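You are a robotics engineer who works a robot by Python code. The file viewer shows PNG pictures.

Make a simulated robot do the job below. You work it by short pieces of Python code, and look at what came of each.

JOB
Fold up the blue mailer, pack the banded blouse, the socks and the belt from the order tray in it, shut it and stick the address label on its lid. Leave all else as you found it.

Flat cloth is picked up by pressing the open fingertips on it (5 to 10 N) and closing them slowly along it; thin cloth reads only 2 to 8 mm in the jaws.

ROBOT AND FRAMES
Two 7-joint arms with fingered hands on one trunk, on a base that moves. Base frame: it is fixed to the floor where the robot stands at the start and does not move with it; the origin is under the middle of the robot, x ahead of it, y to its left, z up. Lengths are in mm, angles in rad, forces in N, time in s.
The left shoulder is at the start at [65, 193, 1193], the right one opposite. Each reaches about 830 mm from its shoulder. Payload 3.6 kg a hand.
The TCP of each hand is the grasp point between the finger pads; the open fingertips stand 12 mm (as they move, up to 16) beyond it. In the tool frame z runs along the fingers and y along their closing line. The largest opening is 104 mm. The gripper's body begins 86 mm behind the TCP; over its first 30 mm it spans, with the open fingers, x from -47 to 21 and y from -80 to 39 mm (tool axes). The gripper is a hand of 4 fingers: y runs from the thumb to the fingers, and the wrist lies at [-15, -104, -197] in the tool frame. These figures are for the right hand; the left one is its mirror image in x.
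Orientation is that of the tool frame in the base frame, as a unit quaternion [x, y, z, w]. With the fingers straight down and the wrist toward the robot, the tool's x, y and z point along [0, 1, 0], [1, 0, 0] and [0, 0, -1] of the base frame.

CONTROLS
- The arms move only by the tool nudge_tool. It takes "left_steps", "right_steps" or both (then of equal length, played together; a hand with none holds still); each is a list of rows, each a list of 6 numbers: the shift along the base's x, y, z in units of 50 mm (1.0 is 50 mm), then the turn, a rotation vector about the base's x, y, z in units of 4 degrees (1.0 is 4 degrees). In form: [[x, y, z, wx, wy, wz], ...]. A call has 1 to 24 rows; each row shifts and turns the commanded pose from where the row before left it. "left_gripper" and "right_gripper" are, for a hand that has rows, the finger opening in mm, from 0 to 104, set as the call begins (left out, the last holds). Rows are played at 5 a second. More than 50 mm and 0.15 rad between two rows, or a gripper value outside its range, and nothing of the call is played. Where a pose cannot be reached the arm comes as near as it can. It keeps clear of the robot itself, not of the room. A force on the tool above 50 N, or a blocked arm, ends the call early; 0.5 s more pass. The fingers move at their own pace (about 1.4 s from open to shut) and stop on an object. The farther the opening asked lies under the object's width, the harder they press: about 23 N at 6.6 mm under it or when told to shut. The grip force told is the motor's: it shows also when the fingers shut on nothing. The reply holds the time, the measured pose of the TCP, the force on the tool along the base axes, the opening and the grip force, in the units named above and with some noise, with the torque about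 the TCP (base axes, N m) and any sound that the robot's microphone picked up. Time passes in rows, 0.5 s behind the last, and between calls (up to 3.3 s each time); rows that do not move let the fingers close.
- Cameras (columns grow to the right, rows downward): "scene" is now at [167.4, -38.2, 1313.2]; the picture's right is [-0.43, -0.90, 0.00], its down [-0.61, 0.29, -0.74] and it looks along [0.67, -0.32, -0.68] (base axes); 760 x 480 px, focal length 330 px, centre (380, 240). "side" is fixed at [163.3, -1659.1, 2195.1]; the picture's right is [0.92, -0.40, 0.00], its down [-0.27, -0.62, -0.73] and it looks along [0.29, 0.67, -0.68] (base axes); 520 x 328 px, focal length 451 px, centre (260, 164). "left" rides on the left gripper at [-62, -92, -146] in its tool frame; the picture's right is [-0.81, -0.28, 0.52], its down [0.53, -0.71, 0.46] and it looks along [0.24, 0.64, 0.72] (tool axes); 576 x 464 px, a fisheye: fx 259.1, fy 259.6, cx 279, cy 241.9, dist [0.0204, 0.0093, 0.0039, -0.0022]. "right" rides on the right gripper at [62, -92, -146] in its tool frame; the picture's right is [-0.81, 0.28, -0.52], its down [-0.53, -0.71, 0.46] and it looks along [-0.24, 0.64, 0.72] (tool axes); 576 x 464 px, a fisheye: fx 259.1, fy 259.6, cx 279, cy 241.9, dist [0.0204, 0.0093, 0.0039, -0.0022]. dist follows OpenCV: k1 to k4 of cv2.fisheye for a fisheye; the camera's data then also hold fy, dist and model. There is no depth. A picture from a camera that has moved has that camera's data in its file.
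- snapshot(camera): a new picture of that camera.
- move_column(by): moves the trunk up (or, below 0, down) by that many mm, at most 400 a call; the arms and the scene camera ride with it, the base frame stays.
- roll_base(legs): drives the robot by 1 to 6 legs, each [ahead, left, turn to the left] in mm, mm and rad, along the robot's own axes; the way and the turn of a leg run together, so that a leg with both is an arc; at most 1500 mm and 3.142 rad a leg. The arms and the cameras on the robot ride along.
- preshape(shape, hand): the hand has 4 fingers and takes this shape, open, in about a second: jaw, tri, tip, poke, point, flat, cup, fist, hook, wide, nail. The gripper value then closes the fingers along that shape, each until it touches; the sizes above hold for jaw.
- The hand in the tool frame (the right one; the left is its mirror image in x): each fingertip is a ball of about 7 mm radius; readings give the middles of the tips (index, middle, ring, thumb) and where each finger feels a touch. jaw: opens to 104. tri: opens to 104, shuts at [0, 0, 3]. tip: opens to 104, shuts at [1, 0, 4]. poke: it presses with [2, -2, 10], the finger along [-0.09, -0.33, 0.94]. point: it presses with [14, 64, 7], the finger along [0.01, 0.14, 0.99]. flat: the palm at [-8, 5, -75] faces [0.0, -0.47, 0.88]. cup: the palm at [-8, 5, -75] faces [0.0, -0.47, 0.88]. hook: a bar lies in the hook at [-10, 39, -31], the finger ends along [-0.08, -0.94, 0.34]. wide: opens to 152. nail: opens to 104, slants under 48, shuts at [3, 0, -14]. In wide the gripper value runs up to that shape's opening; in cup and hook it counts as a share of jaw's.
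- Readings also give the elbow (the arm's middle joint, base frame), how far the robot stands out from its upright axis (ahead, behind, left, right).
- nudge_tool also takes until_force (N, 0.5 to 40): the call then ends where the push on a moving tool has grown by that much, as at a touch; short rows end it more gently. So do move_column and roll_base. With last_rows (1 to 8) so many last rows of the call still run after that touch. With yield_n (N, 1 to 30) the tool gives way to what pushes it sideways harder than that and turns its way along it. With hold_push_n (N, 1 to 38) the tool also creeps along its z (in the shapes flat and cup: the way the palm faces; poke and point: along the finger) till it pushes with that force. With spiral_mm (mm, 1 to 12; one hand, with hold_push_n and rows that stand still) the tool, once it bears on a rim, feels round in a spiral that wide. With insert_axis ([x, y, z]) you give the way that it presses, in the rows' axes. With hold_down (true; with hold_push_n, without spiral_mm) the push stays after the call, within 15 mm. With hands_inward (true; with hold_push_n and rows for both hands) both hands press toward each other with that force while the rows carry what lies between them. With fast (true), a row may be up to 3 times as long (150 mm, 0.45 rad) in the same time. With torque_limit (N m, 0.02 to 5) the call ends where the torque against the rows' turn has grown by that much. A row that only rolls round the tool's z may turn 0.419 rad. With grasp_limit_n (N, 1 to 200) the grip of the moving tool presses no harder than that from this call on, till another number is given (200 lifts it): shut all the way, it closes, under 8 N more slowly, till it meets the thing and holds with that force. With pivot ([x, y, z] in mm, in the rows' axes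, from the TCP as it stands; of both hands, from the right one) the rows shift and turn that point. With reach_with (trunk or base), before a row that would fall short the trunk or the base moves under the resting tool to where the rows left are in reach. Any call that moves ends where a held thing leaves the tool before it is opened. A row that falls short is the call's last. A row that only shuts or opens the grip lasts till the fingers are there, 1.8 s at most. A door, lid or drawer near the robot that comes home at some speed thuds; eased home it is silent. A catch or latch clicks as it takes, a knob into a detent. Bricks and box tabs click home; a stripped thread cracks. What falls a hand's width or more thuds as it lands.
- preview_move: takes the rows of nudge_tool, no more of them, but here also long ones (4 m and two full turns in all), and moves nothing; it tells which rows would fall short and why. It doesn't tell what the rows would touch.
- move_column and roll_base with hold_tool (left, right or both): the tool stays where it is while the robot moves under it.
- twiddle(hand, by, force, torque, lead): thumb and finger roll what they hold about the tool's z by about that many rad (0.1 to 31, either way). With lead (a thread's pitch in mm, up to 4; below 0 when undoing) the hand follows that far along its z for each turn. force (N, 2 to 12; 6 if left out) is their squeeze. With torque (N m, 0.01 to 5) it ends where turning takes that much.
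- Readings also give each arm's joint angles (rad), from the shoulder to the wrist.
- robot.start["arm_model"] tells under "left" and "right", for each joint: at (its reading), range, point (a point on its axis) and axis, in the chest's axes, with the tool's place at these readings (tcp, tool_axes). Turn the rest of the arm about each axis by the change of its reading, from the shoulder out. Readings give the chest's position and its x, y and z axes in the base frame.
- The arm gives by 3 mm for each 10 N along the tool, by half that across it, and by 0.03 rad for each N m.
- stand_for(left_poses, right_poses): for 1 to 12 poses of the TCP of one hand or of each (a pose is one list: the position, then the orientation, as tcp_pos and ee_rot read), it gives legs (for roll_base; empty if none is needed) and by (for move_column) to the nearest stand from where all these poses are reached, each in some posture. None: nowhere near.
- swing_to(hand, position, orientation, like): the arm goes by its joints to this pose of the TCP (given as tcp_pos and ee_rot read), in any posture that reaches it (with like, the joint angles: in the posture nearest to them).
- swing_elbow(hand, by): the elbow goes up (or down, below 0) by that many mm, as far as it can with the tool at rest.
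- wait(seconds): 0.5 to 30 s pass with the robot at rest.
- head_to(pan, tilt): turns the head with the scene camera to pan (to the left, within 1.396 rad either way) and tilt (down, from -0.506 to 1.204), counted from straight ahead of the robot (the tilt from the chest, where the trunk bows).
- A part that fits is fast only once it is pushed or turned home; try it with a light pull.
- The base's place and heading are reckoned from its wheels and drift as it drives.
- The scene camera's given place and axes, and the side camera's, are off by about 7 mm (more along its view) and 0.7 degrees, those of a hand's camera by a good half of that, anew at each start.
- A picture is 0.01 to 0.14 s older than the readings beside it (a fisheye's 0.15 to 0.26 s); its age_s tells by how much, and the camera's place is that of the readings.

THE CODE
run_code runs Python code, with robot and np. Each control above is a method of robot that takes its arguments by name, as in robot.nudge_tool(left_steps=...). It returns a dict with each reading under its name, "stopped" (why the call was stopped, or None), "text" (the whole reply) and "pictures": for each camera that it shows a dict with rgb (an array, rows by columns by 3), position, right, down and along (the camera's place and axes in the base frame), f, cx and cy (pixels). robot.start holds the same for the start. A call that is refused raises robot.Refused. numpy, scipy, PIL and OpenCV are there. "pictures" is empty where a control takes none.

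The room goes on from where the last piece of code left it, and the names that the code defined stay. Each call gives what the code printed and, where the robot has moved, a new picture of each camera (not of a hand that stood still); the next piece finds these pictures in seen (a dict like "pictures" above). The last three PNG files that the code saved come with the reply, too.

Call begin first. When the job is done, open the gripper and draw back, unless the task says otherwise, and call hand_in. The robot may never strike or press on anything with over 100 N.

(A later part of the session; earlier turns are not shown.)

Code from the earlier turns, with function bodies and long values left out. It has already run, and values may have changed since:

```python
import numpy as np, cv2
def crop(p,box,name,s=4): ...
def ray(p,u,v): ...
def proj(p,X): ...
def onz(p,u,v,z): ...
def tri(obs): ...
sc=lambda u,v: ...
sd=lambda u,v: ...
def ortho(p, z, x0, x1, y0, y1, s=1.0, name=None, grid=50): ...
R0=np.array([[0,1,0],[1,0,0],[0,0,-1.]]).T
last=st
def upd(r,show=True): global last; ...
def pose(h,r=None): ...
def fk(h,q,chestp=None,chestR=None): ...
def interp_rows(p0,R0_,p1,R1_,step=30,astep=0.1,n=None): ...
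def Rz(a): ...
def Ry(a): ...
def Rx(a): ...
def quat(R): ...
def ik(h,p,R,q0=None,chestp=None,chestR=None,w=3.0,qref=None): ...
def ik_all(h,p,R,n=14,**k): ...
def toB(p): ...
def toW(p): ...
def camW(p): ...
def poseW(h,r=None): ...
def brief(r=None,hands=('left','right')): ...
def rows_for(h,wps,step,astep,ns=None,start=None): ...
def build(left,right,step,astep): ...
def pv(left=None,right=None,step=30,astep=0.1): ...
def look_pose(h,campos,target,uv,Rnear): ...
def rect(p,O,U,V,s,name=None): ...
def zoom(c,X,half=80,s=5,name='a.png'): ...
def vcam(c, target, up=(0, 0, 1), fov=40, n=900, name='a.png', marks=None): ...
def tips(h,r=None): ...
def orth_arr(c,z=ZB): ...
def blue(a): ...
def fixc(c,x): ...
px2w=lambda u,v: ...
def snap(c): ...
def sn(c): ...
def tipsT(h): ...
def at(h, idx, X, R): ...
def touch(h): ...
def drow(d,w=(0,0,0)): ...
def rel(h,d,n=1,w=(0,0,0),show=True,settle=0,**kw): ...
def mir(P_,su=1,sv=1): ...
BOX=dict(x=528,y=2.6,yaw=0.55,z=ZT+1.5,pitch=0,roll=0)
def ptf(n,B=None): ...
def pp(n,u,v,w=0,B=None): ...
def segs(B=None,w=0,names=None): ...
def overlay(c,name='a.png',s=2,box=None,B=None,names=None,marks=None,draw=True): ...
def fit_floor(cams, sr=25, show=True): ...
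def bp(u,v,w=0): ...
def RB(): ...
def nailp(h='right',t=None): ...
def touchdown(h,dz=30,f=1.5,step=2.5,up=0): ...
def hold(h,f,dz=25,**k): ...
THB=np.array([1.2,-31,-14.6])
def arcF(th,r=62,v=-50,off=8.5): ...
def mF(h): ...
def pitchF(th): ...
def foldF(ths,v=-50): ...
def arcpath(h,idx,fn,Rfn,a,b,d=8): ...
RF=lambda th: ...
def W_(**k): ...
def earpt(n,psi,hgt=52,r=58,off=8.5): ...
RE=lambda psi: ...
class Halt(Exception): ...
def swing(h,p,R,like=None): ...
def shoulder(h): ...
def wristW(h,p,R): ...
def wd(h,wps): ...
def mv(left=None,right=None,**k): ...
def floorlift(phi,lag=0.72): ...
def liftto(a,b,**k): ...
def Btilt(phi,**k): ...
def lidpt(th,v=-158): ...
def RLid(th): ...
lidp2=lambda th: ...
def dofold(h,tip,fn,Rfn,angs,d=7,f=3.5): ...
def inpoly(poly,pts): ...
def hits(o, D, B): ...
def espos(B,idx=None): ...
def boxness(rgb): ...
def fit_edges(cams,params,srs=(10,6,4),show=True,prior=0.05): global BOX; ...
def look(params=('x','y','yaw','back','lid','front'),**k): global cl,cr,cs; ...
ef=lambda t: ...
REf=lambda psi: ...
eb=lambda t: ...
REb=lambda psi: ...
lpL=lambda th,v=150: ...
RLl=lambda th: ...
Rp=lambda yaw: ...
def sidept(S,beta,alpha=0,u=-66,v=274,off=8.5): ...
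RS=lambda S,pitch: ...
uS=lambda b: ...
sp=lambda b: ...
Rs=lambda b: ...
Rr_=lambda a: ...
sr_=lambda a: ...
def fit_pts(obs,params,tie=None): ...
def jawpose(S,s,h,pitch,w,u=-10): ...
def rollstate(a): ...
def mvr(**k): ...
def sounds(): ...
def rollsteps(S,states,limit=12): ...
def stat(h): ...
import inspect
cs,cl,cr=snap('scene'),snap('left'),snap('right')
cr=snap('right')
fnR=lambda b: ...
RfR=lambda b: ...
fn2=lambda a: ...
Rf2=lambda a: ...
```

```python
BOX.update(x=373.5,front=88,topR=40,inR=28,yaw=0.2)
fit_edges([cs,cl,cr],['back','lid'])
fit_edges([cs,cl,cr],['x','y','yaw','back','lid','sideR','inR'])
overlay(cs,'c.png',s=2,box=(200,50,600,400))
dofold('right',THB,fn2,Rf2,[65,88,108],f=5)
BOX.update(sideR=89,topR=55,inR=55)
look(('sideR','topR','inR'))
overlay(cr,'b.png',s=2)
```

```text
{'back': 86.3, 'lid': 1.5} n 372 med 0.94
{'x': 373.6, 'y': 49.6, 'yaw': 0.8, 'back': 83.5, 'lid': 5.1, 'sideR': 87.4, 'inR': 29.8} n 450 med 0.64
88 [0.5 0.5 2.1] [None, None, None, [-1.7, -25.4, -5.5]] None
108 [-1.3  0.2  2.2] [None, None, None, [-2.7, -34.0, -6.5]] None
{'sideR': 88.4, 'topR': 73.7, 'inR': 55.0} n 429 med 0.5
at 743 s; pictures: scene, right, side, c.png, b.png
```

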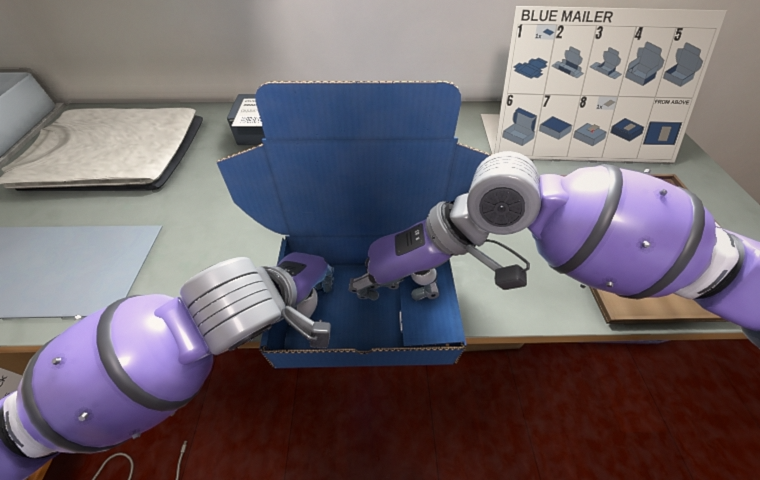

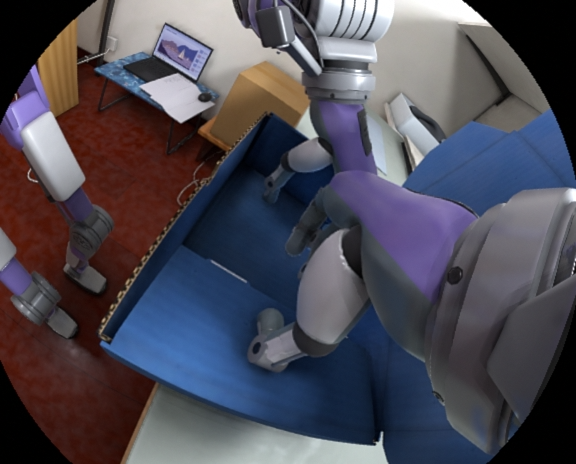

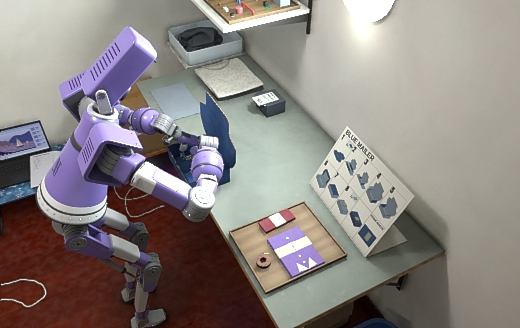

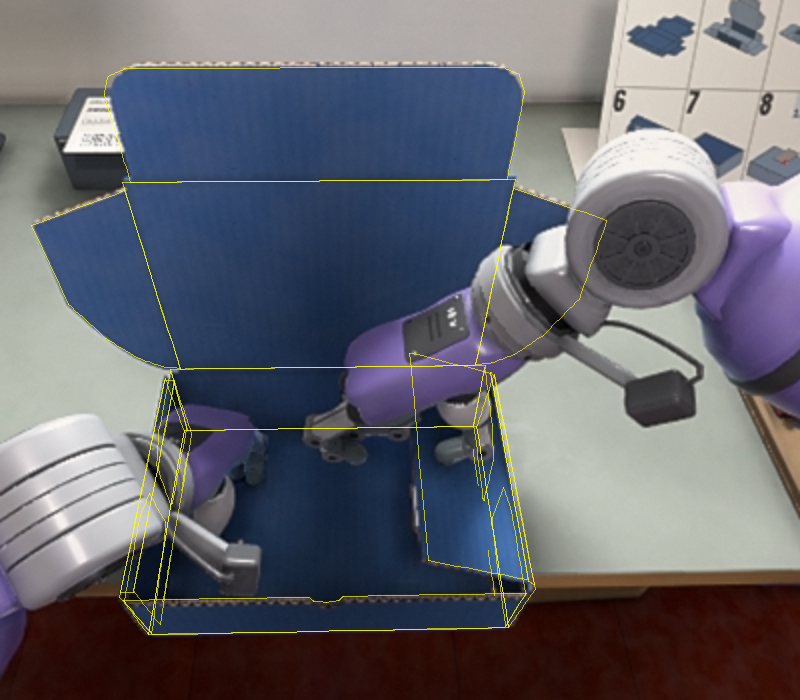

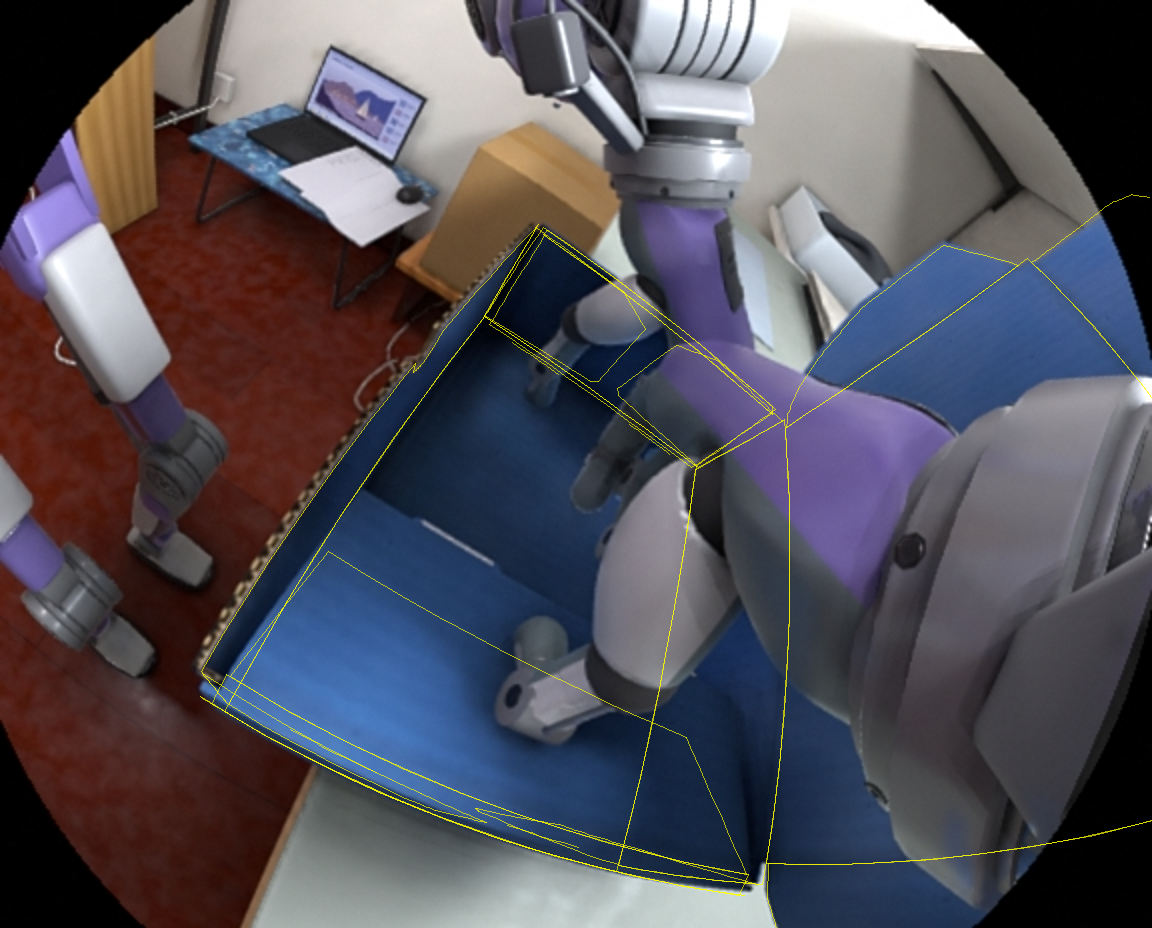

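```python
p,R=poseW('right')
mvr(right=[(p+[0,-5,35],R),(p+[0,-40,75],R)],step=15,show=False);print(touch('right'))
BOX.update(sideR=68,topR=38,inR=33)
look(('sideR','topR','inR'))
overlay(cr,'b.png',s=2)
p,R=poseW('right')
mv(right=(p+[0,-70,10],RS('R',25)),step=20,show=False)
upd(robot.preshape(shape='jaw',hand='right'),False)
rel('right',[0,0,0],3,show=False,right_gripper=104.0)
wps=[jawpose('R',75,110,47,104),jawpose('R',75,75,47,104),jawpose('R',40,46,47,104),jawpose('R',10,46,45,104)]
print(poseW('right')[0],[w[0] for w in wps],wd('right',wps));pv(right=wps)
```

```text
None
{'sideR': 67.3, 'topR': 20.1, 'inR': 54.1} n 404 med 0.54
[ 362.  -104.1  963.4] [array([ 366. , -118.3,  975.7]), array([ 366. , -118.3,  940.7]), array([365.5, -83.3, 911.7]), array([365. , -51.7, 910.4])] [424. 439. 441. 428.]
every row is in reach
at 749 s; pictures: scene, right, side, b.png
```

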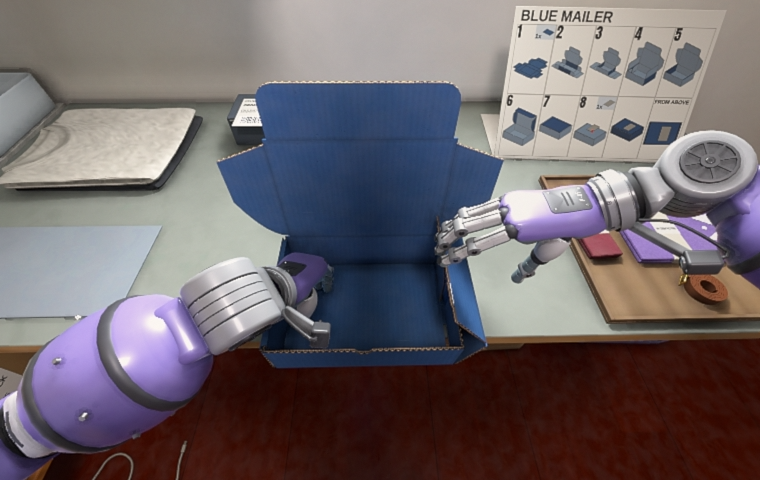

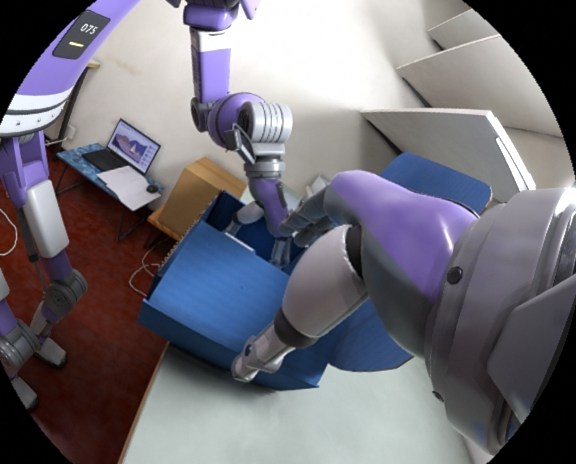

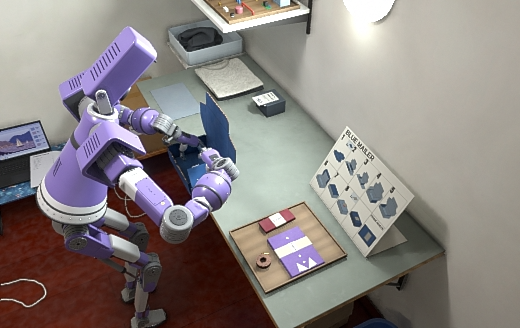

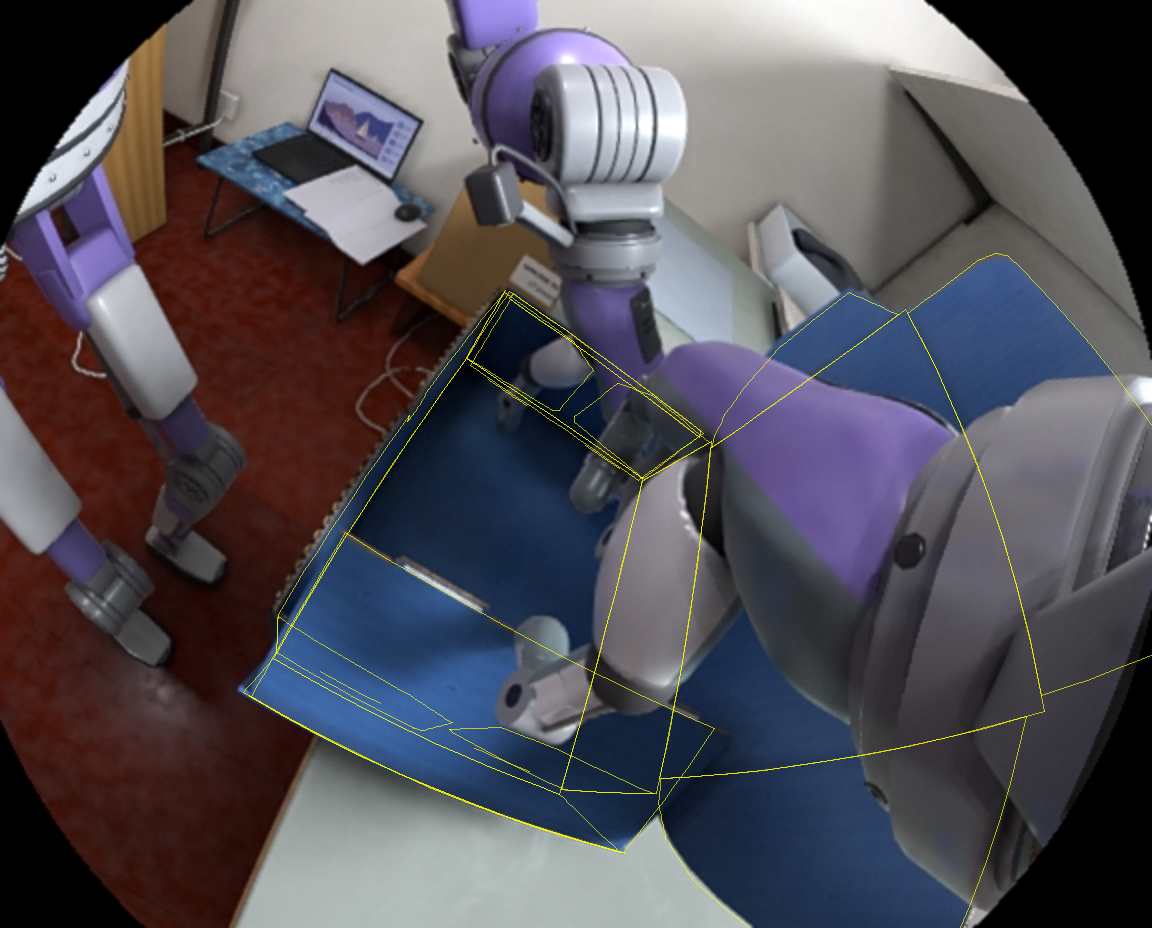

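```python
mv(right=wps[:2],step=20,show=False,until_force=3);print(last['stopped'],touch('right'))
mv(right=wps[2],step=10,show=False,until_force=4);print(last['stopped'],touch('right'))
mv(right=wps[3],step=6,show=False,until_force=5,settle=2);print(last['stopped'],touch('right'));stat('right')
rollsteps('R',[((9,46),47,93),((9,46),49,82)]+[rollstate(a)[:3] for a in (65,88,105,120,132)],12)
cl=snap('left');vcam(cl,bp(0,-115,35),fov=55,name='a.png')
```

```text
None None
None [[7.5, 47.1, -13.2], None, None, None]
None [None, None, None, [-0.5, -54.8, 4.5]]
w 95.2 gf 0.1 F [ 0.  -1.2 -0.2] fing [-74.5 130.6] thumb [12.7 48.3] [] None
93 w 92.0 gf 0.0 F [-0.1 -1.6  0.5] fing [-64. 126.] thumb [10.9 46.9] [True, True, False, True] [] []
82 w 89.5 gf 4.6 F [ 0.2 -4.1  3.7] fing [-57.1 120.4] thumb [15.5 41.3] [True, True, True, True] [] []
71 w 76.1 gf 5.3 F [ 0.2 -1.7  0.3] fing [-49.5 113. ] thumb [ 7.1 43.9] [False, False, False, True] [] []
66 w 64.6 gf 0.7 F [-0.3 -2.1  0.8] fing [-56.4  91.6] thumb [ 8.2 44.4] [False, True, False, True] [] []
61 w 61.1 gf 0.1 F [-0.1 -0.1  1.3] fing [-58.1  75.4] thumb [ 9.6 37.4] [False, True, False, False] [] []
54 w 55.2 gf 0.2 F [-0.3  0.6  1.8] fing [-53.2  63.2] thumb [11.4 36.2] [True, True, False, False] [] []
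48 w 45.6 gf 1.3 F [0.4 0.3 1.7] fing [-50.2  51. ] thumb [ 7.4 33.4] [True, True, False, True] [] []
at 774 s; pictures: scene, right, side, a.png
```

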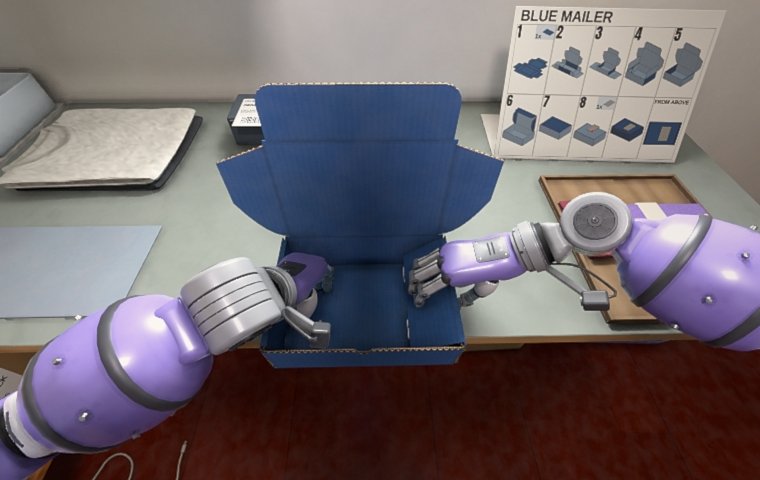

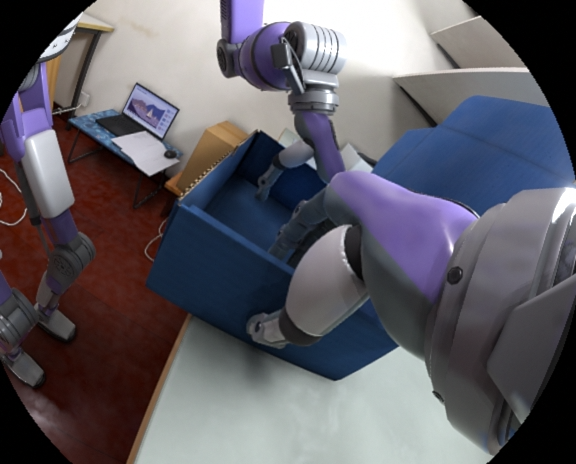

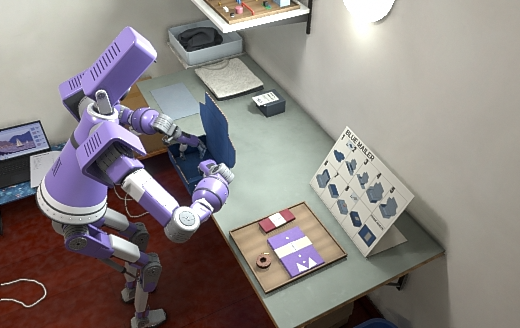

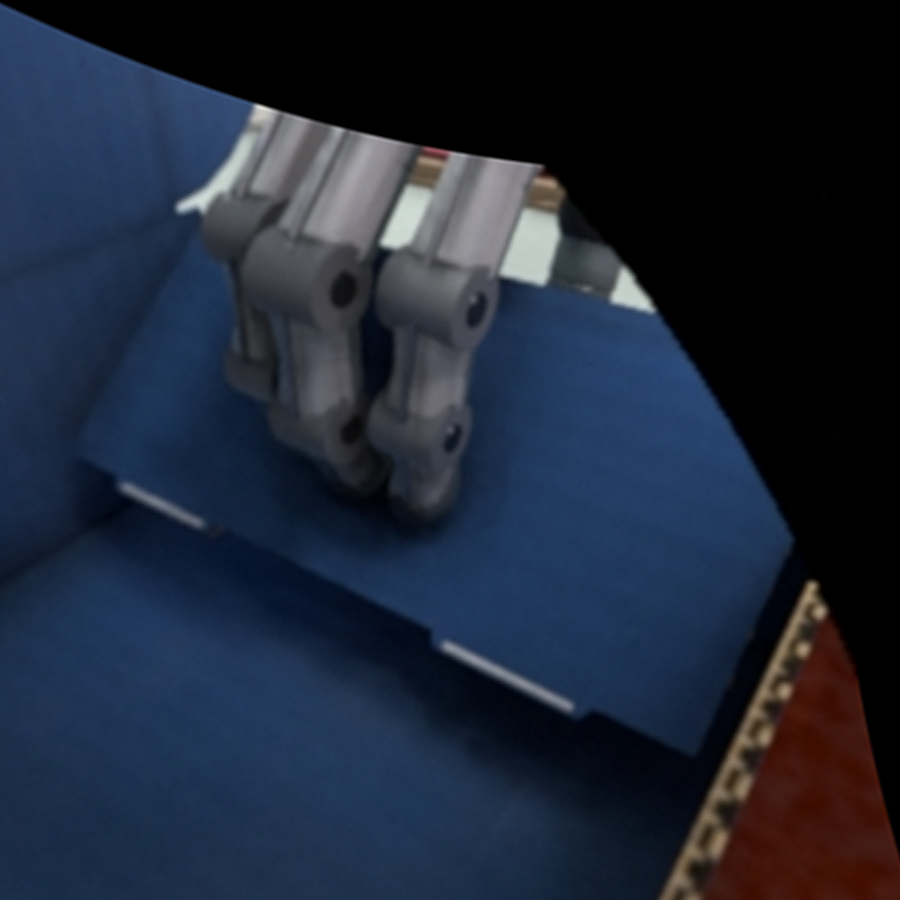

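```python
print([np.round(np.hstack(rollstate(a)),1) for a in (142,150,158,165)])
rollsteps('R',[rollstate(a)[:3] for a in (142,150,158)],16)
rollsteps('R',[((9,21),3,28),((9,14.5),0,25)],22)
cl=snap('left');vcam(cl,bp(0,-115,25),fov=50,name='a.png')
```

```text
[array([  9. ,  30.9,  14.3,  41.4, -45.2,  44.7]), array([  9. ,  29.7,  10.6,  35.7, -40.4,  38.9]), array([  9. ,  28.4,   7.1,  29.6, -34.8,  33.9]), array([  9. ,  27.3,   4.2,  23.9, -29.4,  30.2])]
41 w 39.3 gf 2.3 F [-1.  -0.2  1.9] fing [-46.3  44.5] thumb [ 6.  31.6] [True, True, False, True] [] []
36 w 34.4 gf 1.5 F [ 0.2 -0.9  1.4] fing [-38.2  36.8] thumb [ 8.5 30.2] [True, True, True, True] [] []
30 w 30.4 gf 2.1 F [-0.3 -1.   0.7] fing [-33.7  33.4] thumb [ 8.2 29.9] [True, True, False, True] [] []
28 w 25.0 gf 1.6 F [-0.2  1.2  0.5] fing [-32.4  23.6] thumb [ 8.2 22. ] [True, True, True, True] [] []
25 w 28.4 gf 11.2 F [-0.4  2.   6.1] fing [-33.7  17.1] thumb [ 7.3 17.8] [True, True, True, True] [] []
at 787 s; pictures: scene, right, side, a.png
```

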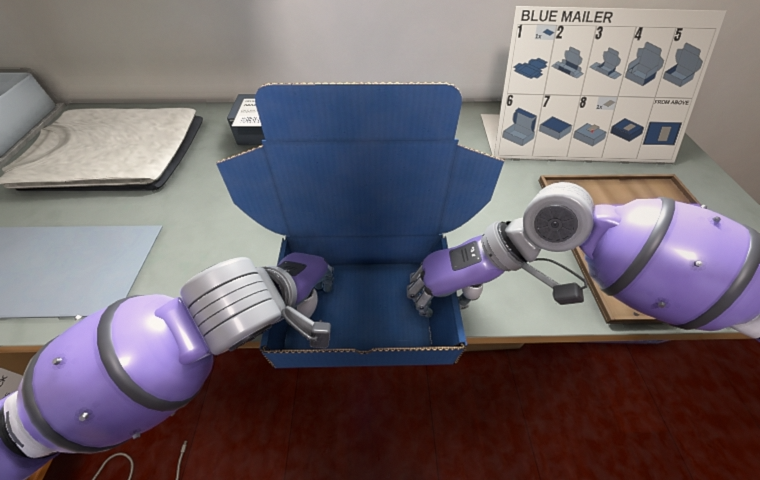

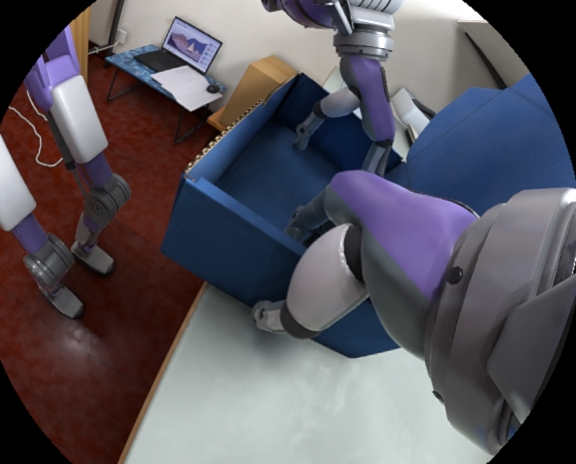

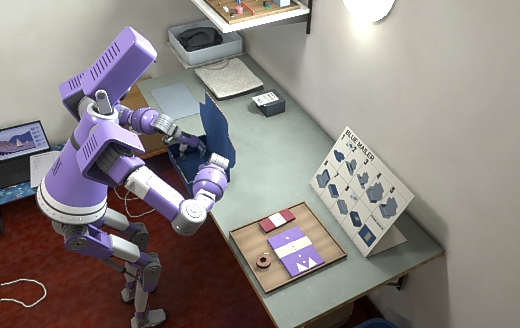

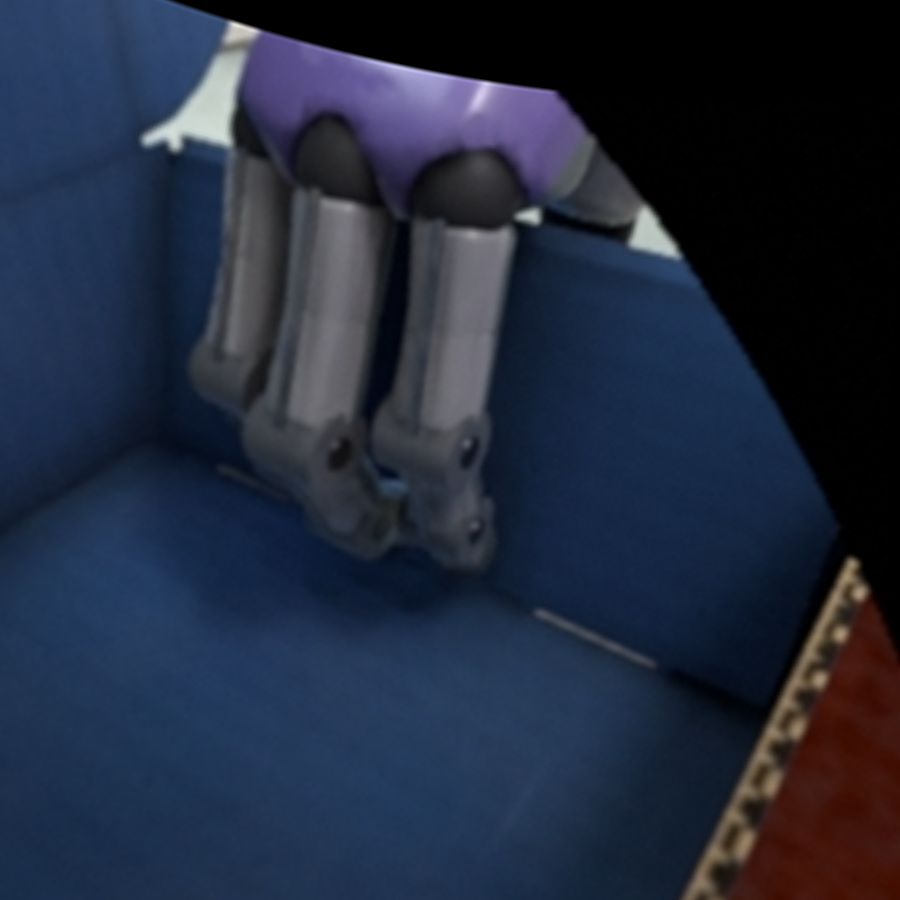

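```python
rel('right',[0,0,0],3,show=False,right_gripper=37.0);stat('right')
mvr(right=jawpose('R',12,13.5,0,37),step=4,show=False,settle=2);stat('right')
rel('right',[0,0,0],4,show=False,right_gripper=22.0,grasp_limit_n=200);stat('right')
rel('right',[0,0,0],3,show=False,right_gripper=0.0);stat('right')
for i in range(6):
    F=mF('right')
    if last['right_grip_width']<11 or sounds() or F[1]>5: break
    rel('right',RB()@np.array([0,-1.8,0.3 if F[2]>2 else 0]),1,show=False,settle=3,right_gripper=0.0);stat('right')
cl=snap('left');vcam(cl,bp(0,-115,25),fov=50,name='a.png')
```

```text
w 37.0 gf 0.0 F [-0.   0.7  0.8] fing [-38.   17.1] thumb [11.8 18.1] [] None
w 36.0 gf 0.1 F [1.4 0.6 3.1] fing [-37.6  10.5] thumb [10.9 12. ] [] None
w 24.9 gf 13.3 F [ 0.8 -1.   3.2] fing [-31.5  10.6] thumb [ 5.5 11.8] [] None
w 22.7 gf 23.0 F [ 0.3 -2.7  3.7] fing [-28.5  10.8] thumb [ 4.9 11.6] [] None
w 21.6 gf 22.5 F [ 1.4 -1.9  2.1] fing [-25.9  10.3] thumb [ 7.5 11.7] [] None
w 20.6 gf 22.9 F [ 2.2 -0.9  1.9] fing [-25.1  10.5] thumb [ 6.3 11.6] [] None
w 16.4 gf 22.9 F [ 0.7 -0.   2.2] fing [-21.3  10.1] thumb [ 6.4 12.4] [] None
w 15.6 gf 23.0 F [ 1.7 -0.7  2.5] fing [-18.   10.2] thumb [ 7.1 11.3] [] None
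w 10.9 gf 23.2 F [ 1.  -1.9 -0.8] fing [-13.7   9.9] thumb [ 5.9 11.9] [] None
at 798 s; pictures: scene, right, side, a.png
```

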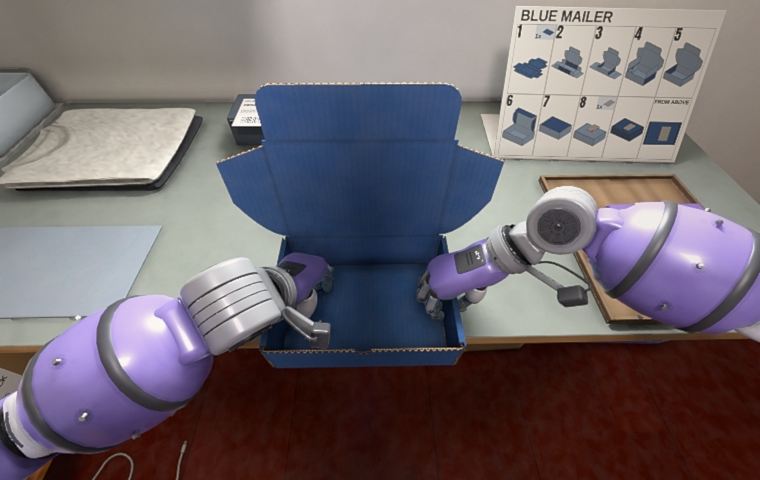

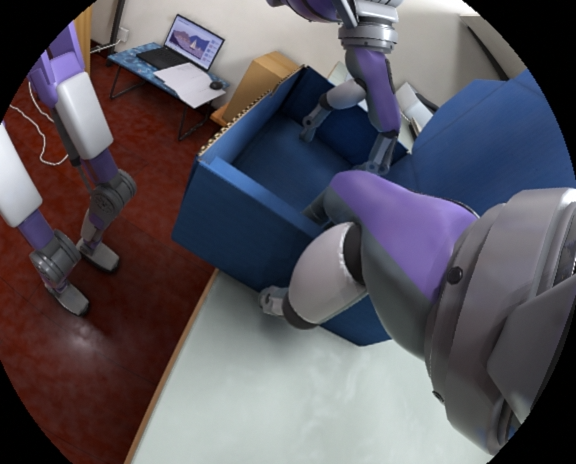

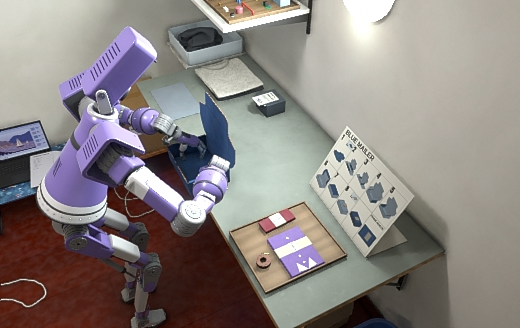

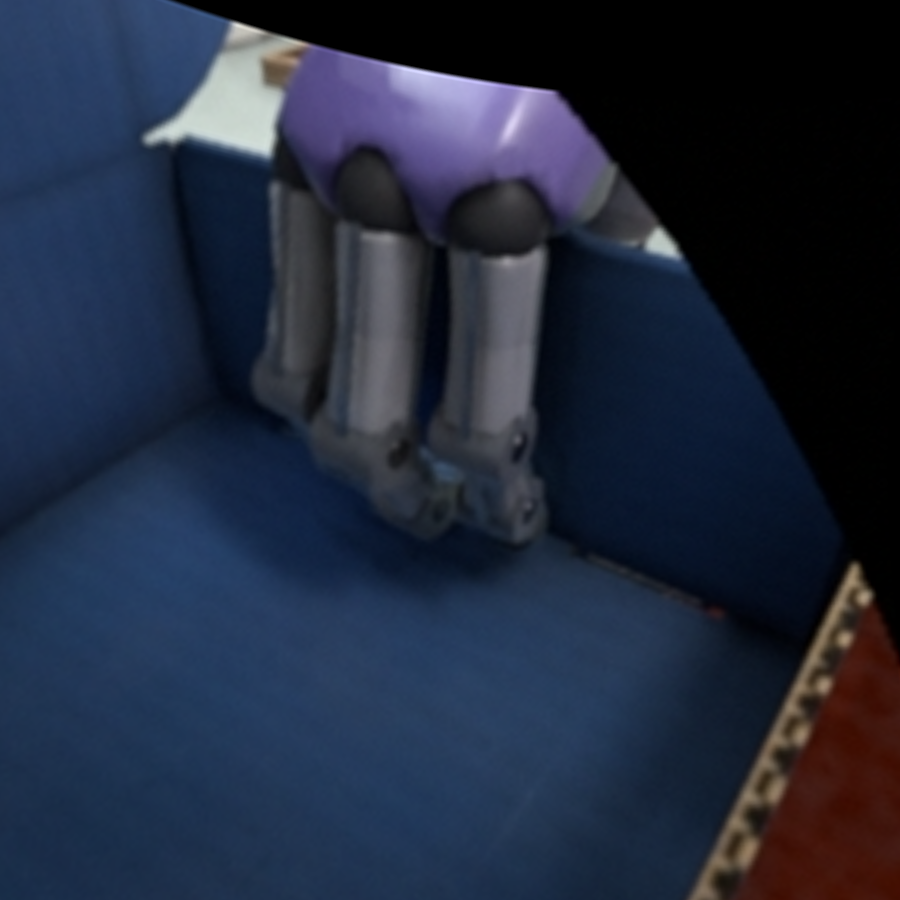

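```python
rel('right',RB()@np.array([0,-1.5,0]),1,show=False,settle=3,right_gripper=0.0);stat('right')
rel('right',[0,0,0],4,show=False,right_gripper=20.0);stat('right')
p,R=poseW('right')
mvr(right=(p+[0,0,30],R),step=8,show=False);stat('right')
cl=snap('left');vcam(cl,bp(0,-115,25),fov=50,name='a.png')
```

```text
w 10.6 gf 22.7 F [-0.1 -1.  -0.8] fing [-14.3  10.1] thumb [ 5.4 11.9] [] None
w 20.5 gf 0.1 F [-0.1 -0.4  0.4] fing [-18.9   9.7] thumb [15.8 11.7] ['heard: click, click'] None
w 19.5 gf 0.1 F [0.3 0.3 0.4] fing [-19.3  38.4] thumb [15.4 40.4] [] None
at 802 s; pictures: scene, right, side, a.png
```

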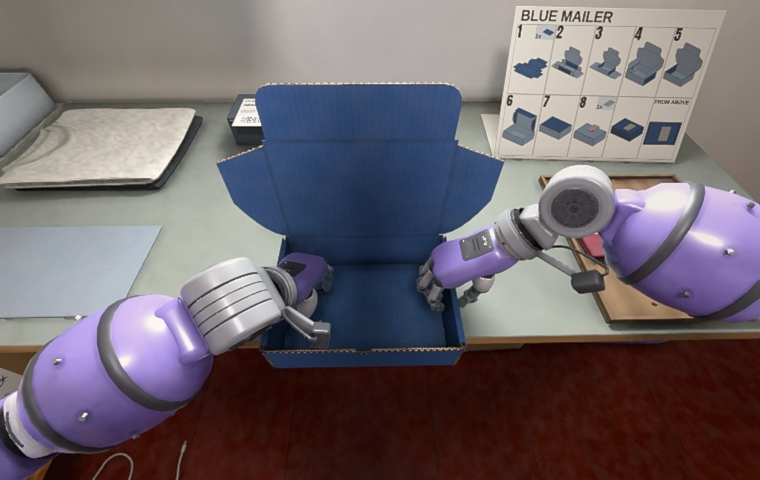

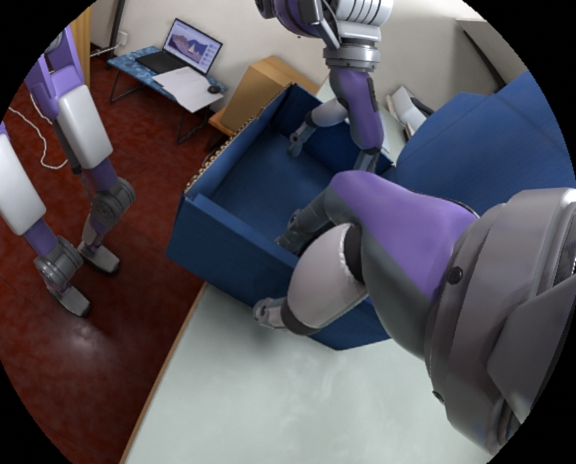

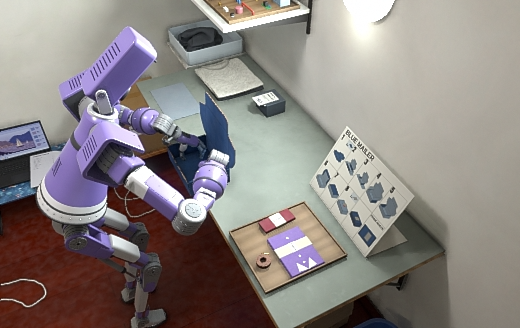

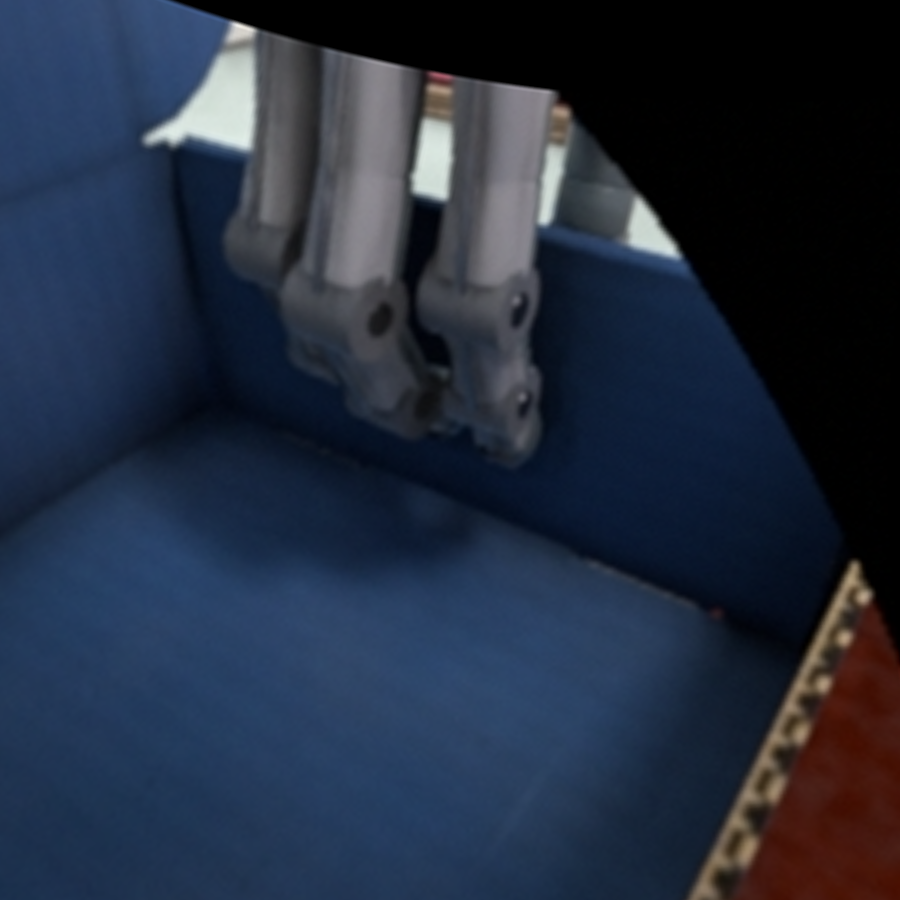

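```python
BOX.update(sideR=90,topR=90,inR=90)
rel('right',[0,0,0],2,show=False,right_gripper=36.0)
p,R=poseW('right');mvr(right=[(p+[0,0,65],R),(p+[-20,-140,80],RS('R',10))],step=20,show=False);print(sounds())
p,R=poseW('left');mvr(left=(p+[0,0,12],R),step=6,show=False)
look(('x','y','yaw','back','lid','front'))
Rh=RB()@Rz(-4)@Ry(-8)@R0
mv(left=(bp(10,-8,26),Rh),step=20,show=False,until_force=2.5);print(last['stopped'],touch('left'))
p,R=poseW('left')
wps=[(p+[75,0,0],R)];print(wd('left',wps))
mv(left=wps,step=6,show=False,until_force=3,settle=2);print(last['stopped'],touch('left'),mF('left'))
BOX.update(x=BOX['x']+50)
look(('x','y','yaw'))
overlay(cs,'a.png',s=2,box=(200,30,600,400))
```

```text
[]
{'x': 373.4, 'y': 49.0, 'yaw': 0.7, 'back': 84.2, 'lid': 4.6, 'front': 88.6} n 515 med 0.56
None None
[380.]
None None [-0.1 -0.4  0.4]
{'x': 428.8, 'y': 45.9, 'yaw': 3.6} n 451 med 0.48
at 814 s; pictures: scene, right, left, side, a.png
```

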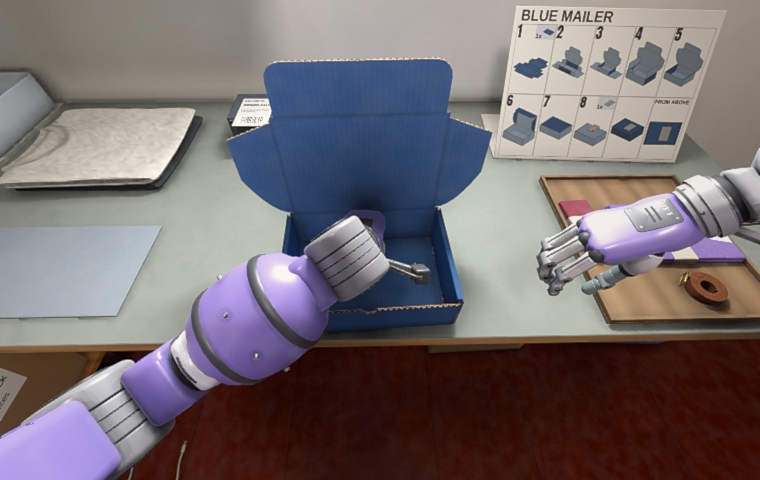

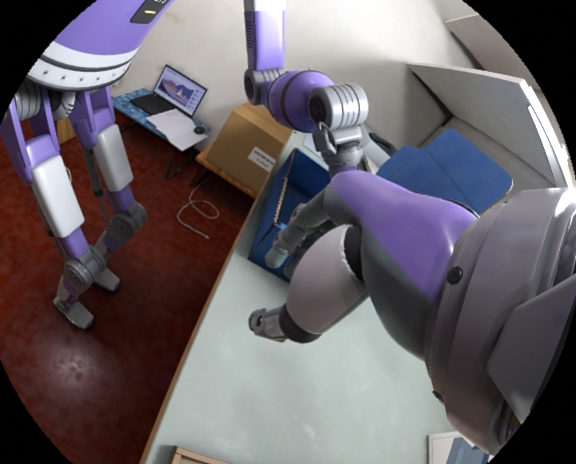

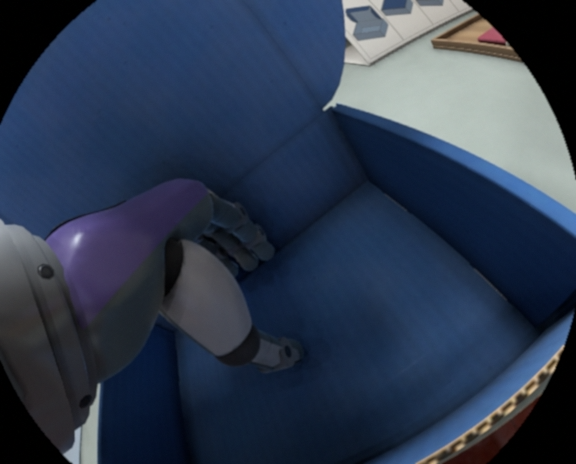

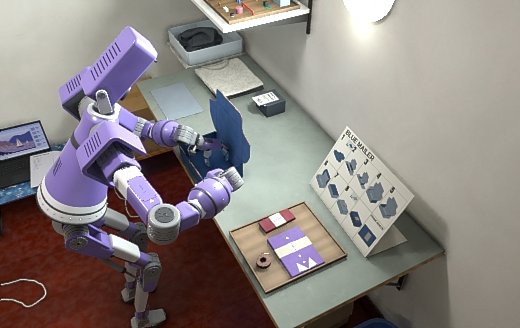

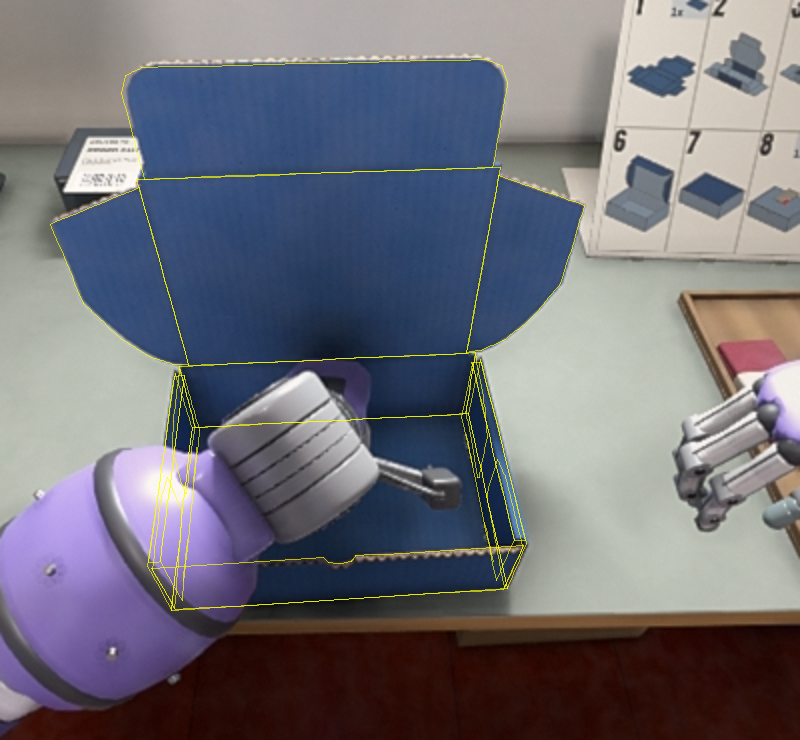

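```python
p,R=poseW('left')
wps=[(p+[-25,5,5],R),(p+[-35,10,110],R),(np.array([330,260,990]),Rz(-60)@Ry(-25)@R0)]
print(wd('left',wps));pv(left=wps)
mv(left=wps,step=22,show=False)
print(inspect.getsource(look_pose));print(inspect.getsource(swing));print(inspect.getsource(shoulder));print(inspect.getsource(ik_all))
print(shoulder('left'),shoulder('right'),last['robot x, y, heading'],last['stands out'])
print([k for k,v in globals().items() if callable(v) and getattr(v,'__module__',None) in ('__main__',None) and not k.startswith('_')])
cs=snap('scene')
vcam(cs,[520,-470,835],fov=42,name='a.png')
```

```text
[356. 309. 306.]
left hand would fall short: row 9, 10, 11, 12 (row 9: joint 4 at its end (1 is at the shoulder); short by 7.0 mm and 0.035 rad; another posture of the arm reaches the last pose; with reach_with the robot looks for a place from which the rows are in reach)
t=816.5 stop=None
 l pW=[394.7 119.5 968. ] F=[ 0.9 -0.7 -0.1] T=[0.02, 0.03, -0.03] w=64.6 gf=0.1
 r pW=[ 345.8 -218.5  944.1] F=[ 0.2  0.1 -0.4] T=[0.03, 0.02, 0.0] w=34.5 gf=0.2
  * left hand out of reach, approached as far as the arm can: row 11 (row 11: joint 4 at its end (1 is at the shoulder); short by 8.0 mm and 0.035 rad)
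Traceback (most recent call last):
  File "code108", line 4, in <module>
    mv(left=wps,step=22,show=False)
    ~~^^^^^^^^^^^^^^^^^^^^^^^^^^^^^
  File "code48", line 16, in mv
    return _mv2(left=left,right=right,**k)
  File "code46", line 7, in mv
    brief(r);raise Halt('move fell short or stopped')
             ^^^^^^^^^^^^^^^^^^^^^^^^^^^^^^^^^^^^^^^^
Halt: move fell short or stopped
at 816 s; pictures: scene, left, side
```

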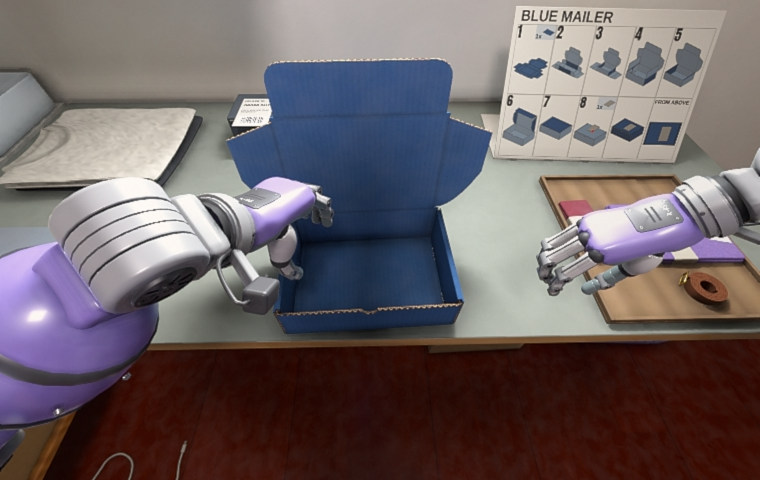

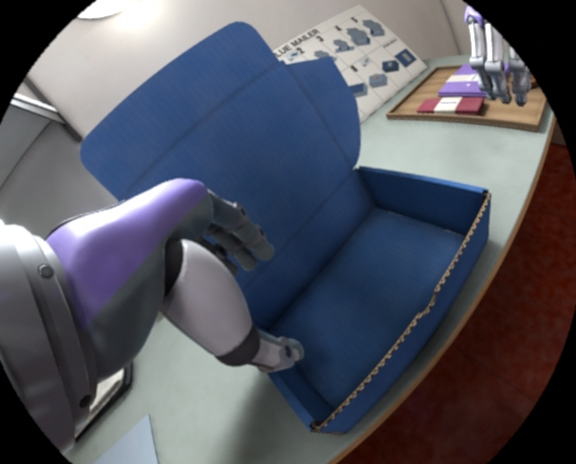

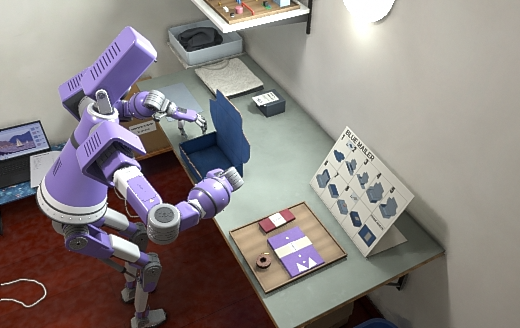

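```python
p,R=poseW('left')
wps=[(p+[0,30,0],Rz(-55)@Ry(-20)@R0),(np.array([340,290,970]),Rz(-75)@Ry(-25)@R0)]
print(wd('left',wps));pv(left=wps)
mv(left=wps,step=22,show=False)
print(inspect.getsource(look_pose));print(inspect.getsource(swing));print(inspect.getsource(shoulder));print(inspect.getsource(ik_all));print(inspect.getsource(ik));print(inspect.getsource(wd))
print(shoulder('left'),shoulder('right'),last['robot x, y, heading'],last['stands out'])
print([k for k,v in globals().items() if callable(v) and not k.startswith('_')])
cs=snap('scene')
vcam(cs,[520,-470,835],fov=42,name='a.png')
```

```text
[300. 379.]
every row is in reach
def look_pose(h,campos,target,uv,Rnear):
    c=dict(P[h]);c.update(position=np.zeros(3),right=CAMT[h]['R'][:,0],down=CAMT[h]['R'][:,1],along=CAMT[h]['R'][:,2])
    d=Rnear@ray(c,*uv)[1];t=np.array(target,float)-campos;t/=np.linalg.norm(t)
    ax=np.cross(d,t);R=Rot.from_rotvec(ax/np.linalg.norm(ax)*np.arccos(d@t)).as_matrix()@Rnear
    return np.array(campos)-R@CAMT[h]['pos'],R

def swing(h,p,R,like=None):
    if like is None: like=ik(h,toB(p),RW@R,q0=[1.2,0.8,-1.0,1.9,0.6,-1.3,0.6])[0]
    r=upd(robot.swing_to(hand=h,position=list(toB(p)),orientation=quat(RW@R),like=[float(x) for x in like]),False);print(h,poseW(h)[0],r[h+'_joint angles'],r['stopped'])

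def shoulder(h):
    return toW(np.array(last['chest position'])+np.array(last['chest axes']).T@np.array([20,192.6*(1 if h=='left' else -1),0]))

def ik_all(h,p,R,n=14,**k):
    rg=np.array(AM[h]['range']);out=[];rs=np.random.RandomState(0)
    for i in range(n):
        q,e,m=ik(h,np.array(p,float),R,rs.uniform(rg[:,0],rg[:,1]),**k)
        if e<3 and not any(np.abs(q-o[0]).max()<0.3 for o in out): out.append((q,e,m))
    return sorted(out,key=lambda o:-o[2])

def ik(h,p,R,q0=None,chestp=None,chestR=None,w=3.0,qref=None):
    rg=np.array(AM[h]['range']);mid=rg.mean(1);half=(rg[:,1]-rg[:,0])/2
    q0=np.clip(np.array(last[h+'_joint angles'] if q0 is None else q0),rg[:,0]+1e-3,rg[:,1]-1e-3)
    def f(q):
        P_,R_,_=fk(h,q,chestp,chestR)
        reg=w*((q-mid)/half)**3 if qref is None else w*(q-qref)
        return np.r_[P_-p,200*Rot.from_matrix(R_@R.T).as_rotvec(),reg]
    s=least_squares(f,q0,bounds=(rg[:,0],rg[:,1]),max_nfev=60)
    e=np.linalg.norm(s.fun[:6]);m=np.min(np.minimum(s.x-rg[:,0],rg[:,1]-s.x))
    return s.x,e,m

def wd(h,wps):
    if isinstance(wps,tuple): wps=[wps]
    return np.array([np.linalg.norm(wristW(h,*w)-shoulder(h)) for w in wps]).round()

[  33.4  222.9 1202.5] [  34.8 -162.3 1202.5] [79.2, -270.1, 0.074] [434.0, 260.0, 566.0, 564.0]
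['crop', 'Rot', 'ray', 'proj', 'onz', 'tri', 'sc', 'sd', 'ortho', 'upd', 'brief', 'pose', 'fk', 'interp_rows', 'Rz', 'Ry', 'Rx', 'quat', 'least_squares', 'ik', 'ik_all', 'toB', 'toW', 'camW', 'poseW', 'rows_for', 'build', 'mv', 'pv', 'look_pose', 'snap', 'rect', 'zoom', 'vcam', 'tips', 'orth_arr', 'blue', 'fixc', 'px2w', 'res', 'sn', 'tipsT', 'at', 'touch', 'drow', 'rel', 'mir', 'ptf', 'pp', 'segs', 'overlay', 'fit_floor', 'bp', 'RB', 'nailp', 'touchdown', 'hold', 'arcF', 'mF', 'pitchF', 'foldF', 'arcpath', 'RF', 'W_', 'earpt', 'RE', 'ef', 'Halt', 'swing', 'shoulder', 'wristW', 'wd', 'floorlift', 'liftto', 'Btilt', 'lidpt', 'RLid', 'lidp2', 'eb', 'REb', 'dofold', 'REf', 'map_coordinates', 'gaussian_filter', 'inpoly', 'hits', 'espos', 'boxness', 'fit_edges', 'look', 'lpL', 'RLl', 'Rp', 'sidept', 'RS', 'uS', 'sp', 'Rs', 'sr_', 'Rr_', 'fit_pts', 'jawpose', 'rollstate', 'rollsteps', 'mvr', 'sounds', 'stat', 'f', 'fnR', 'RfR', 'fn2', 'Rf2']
at 819 s; pictures: scene, left, side, a.png
```

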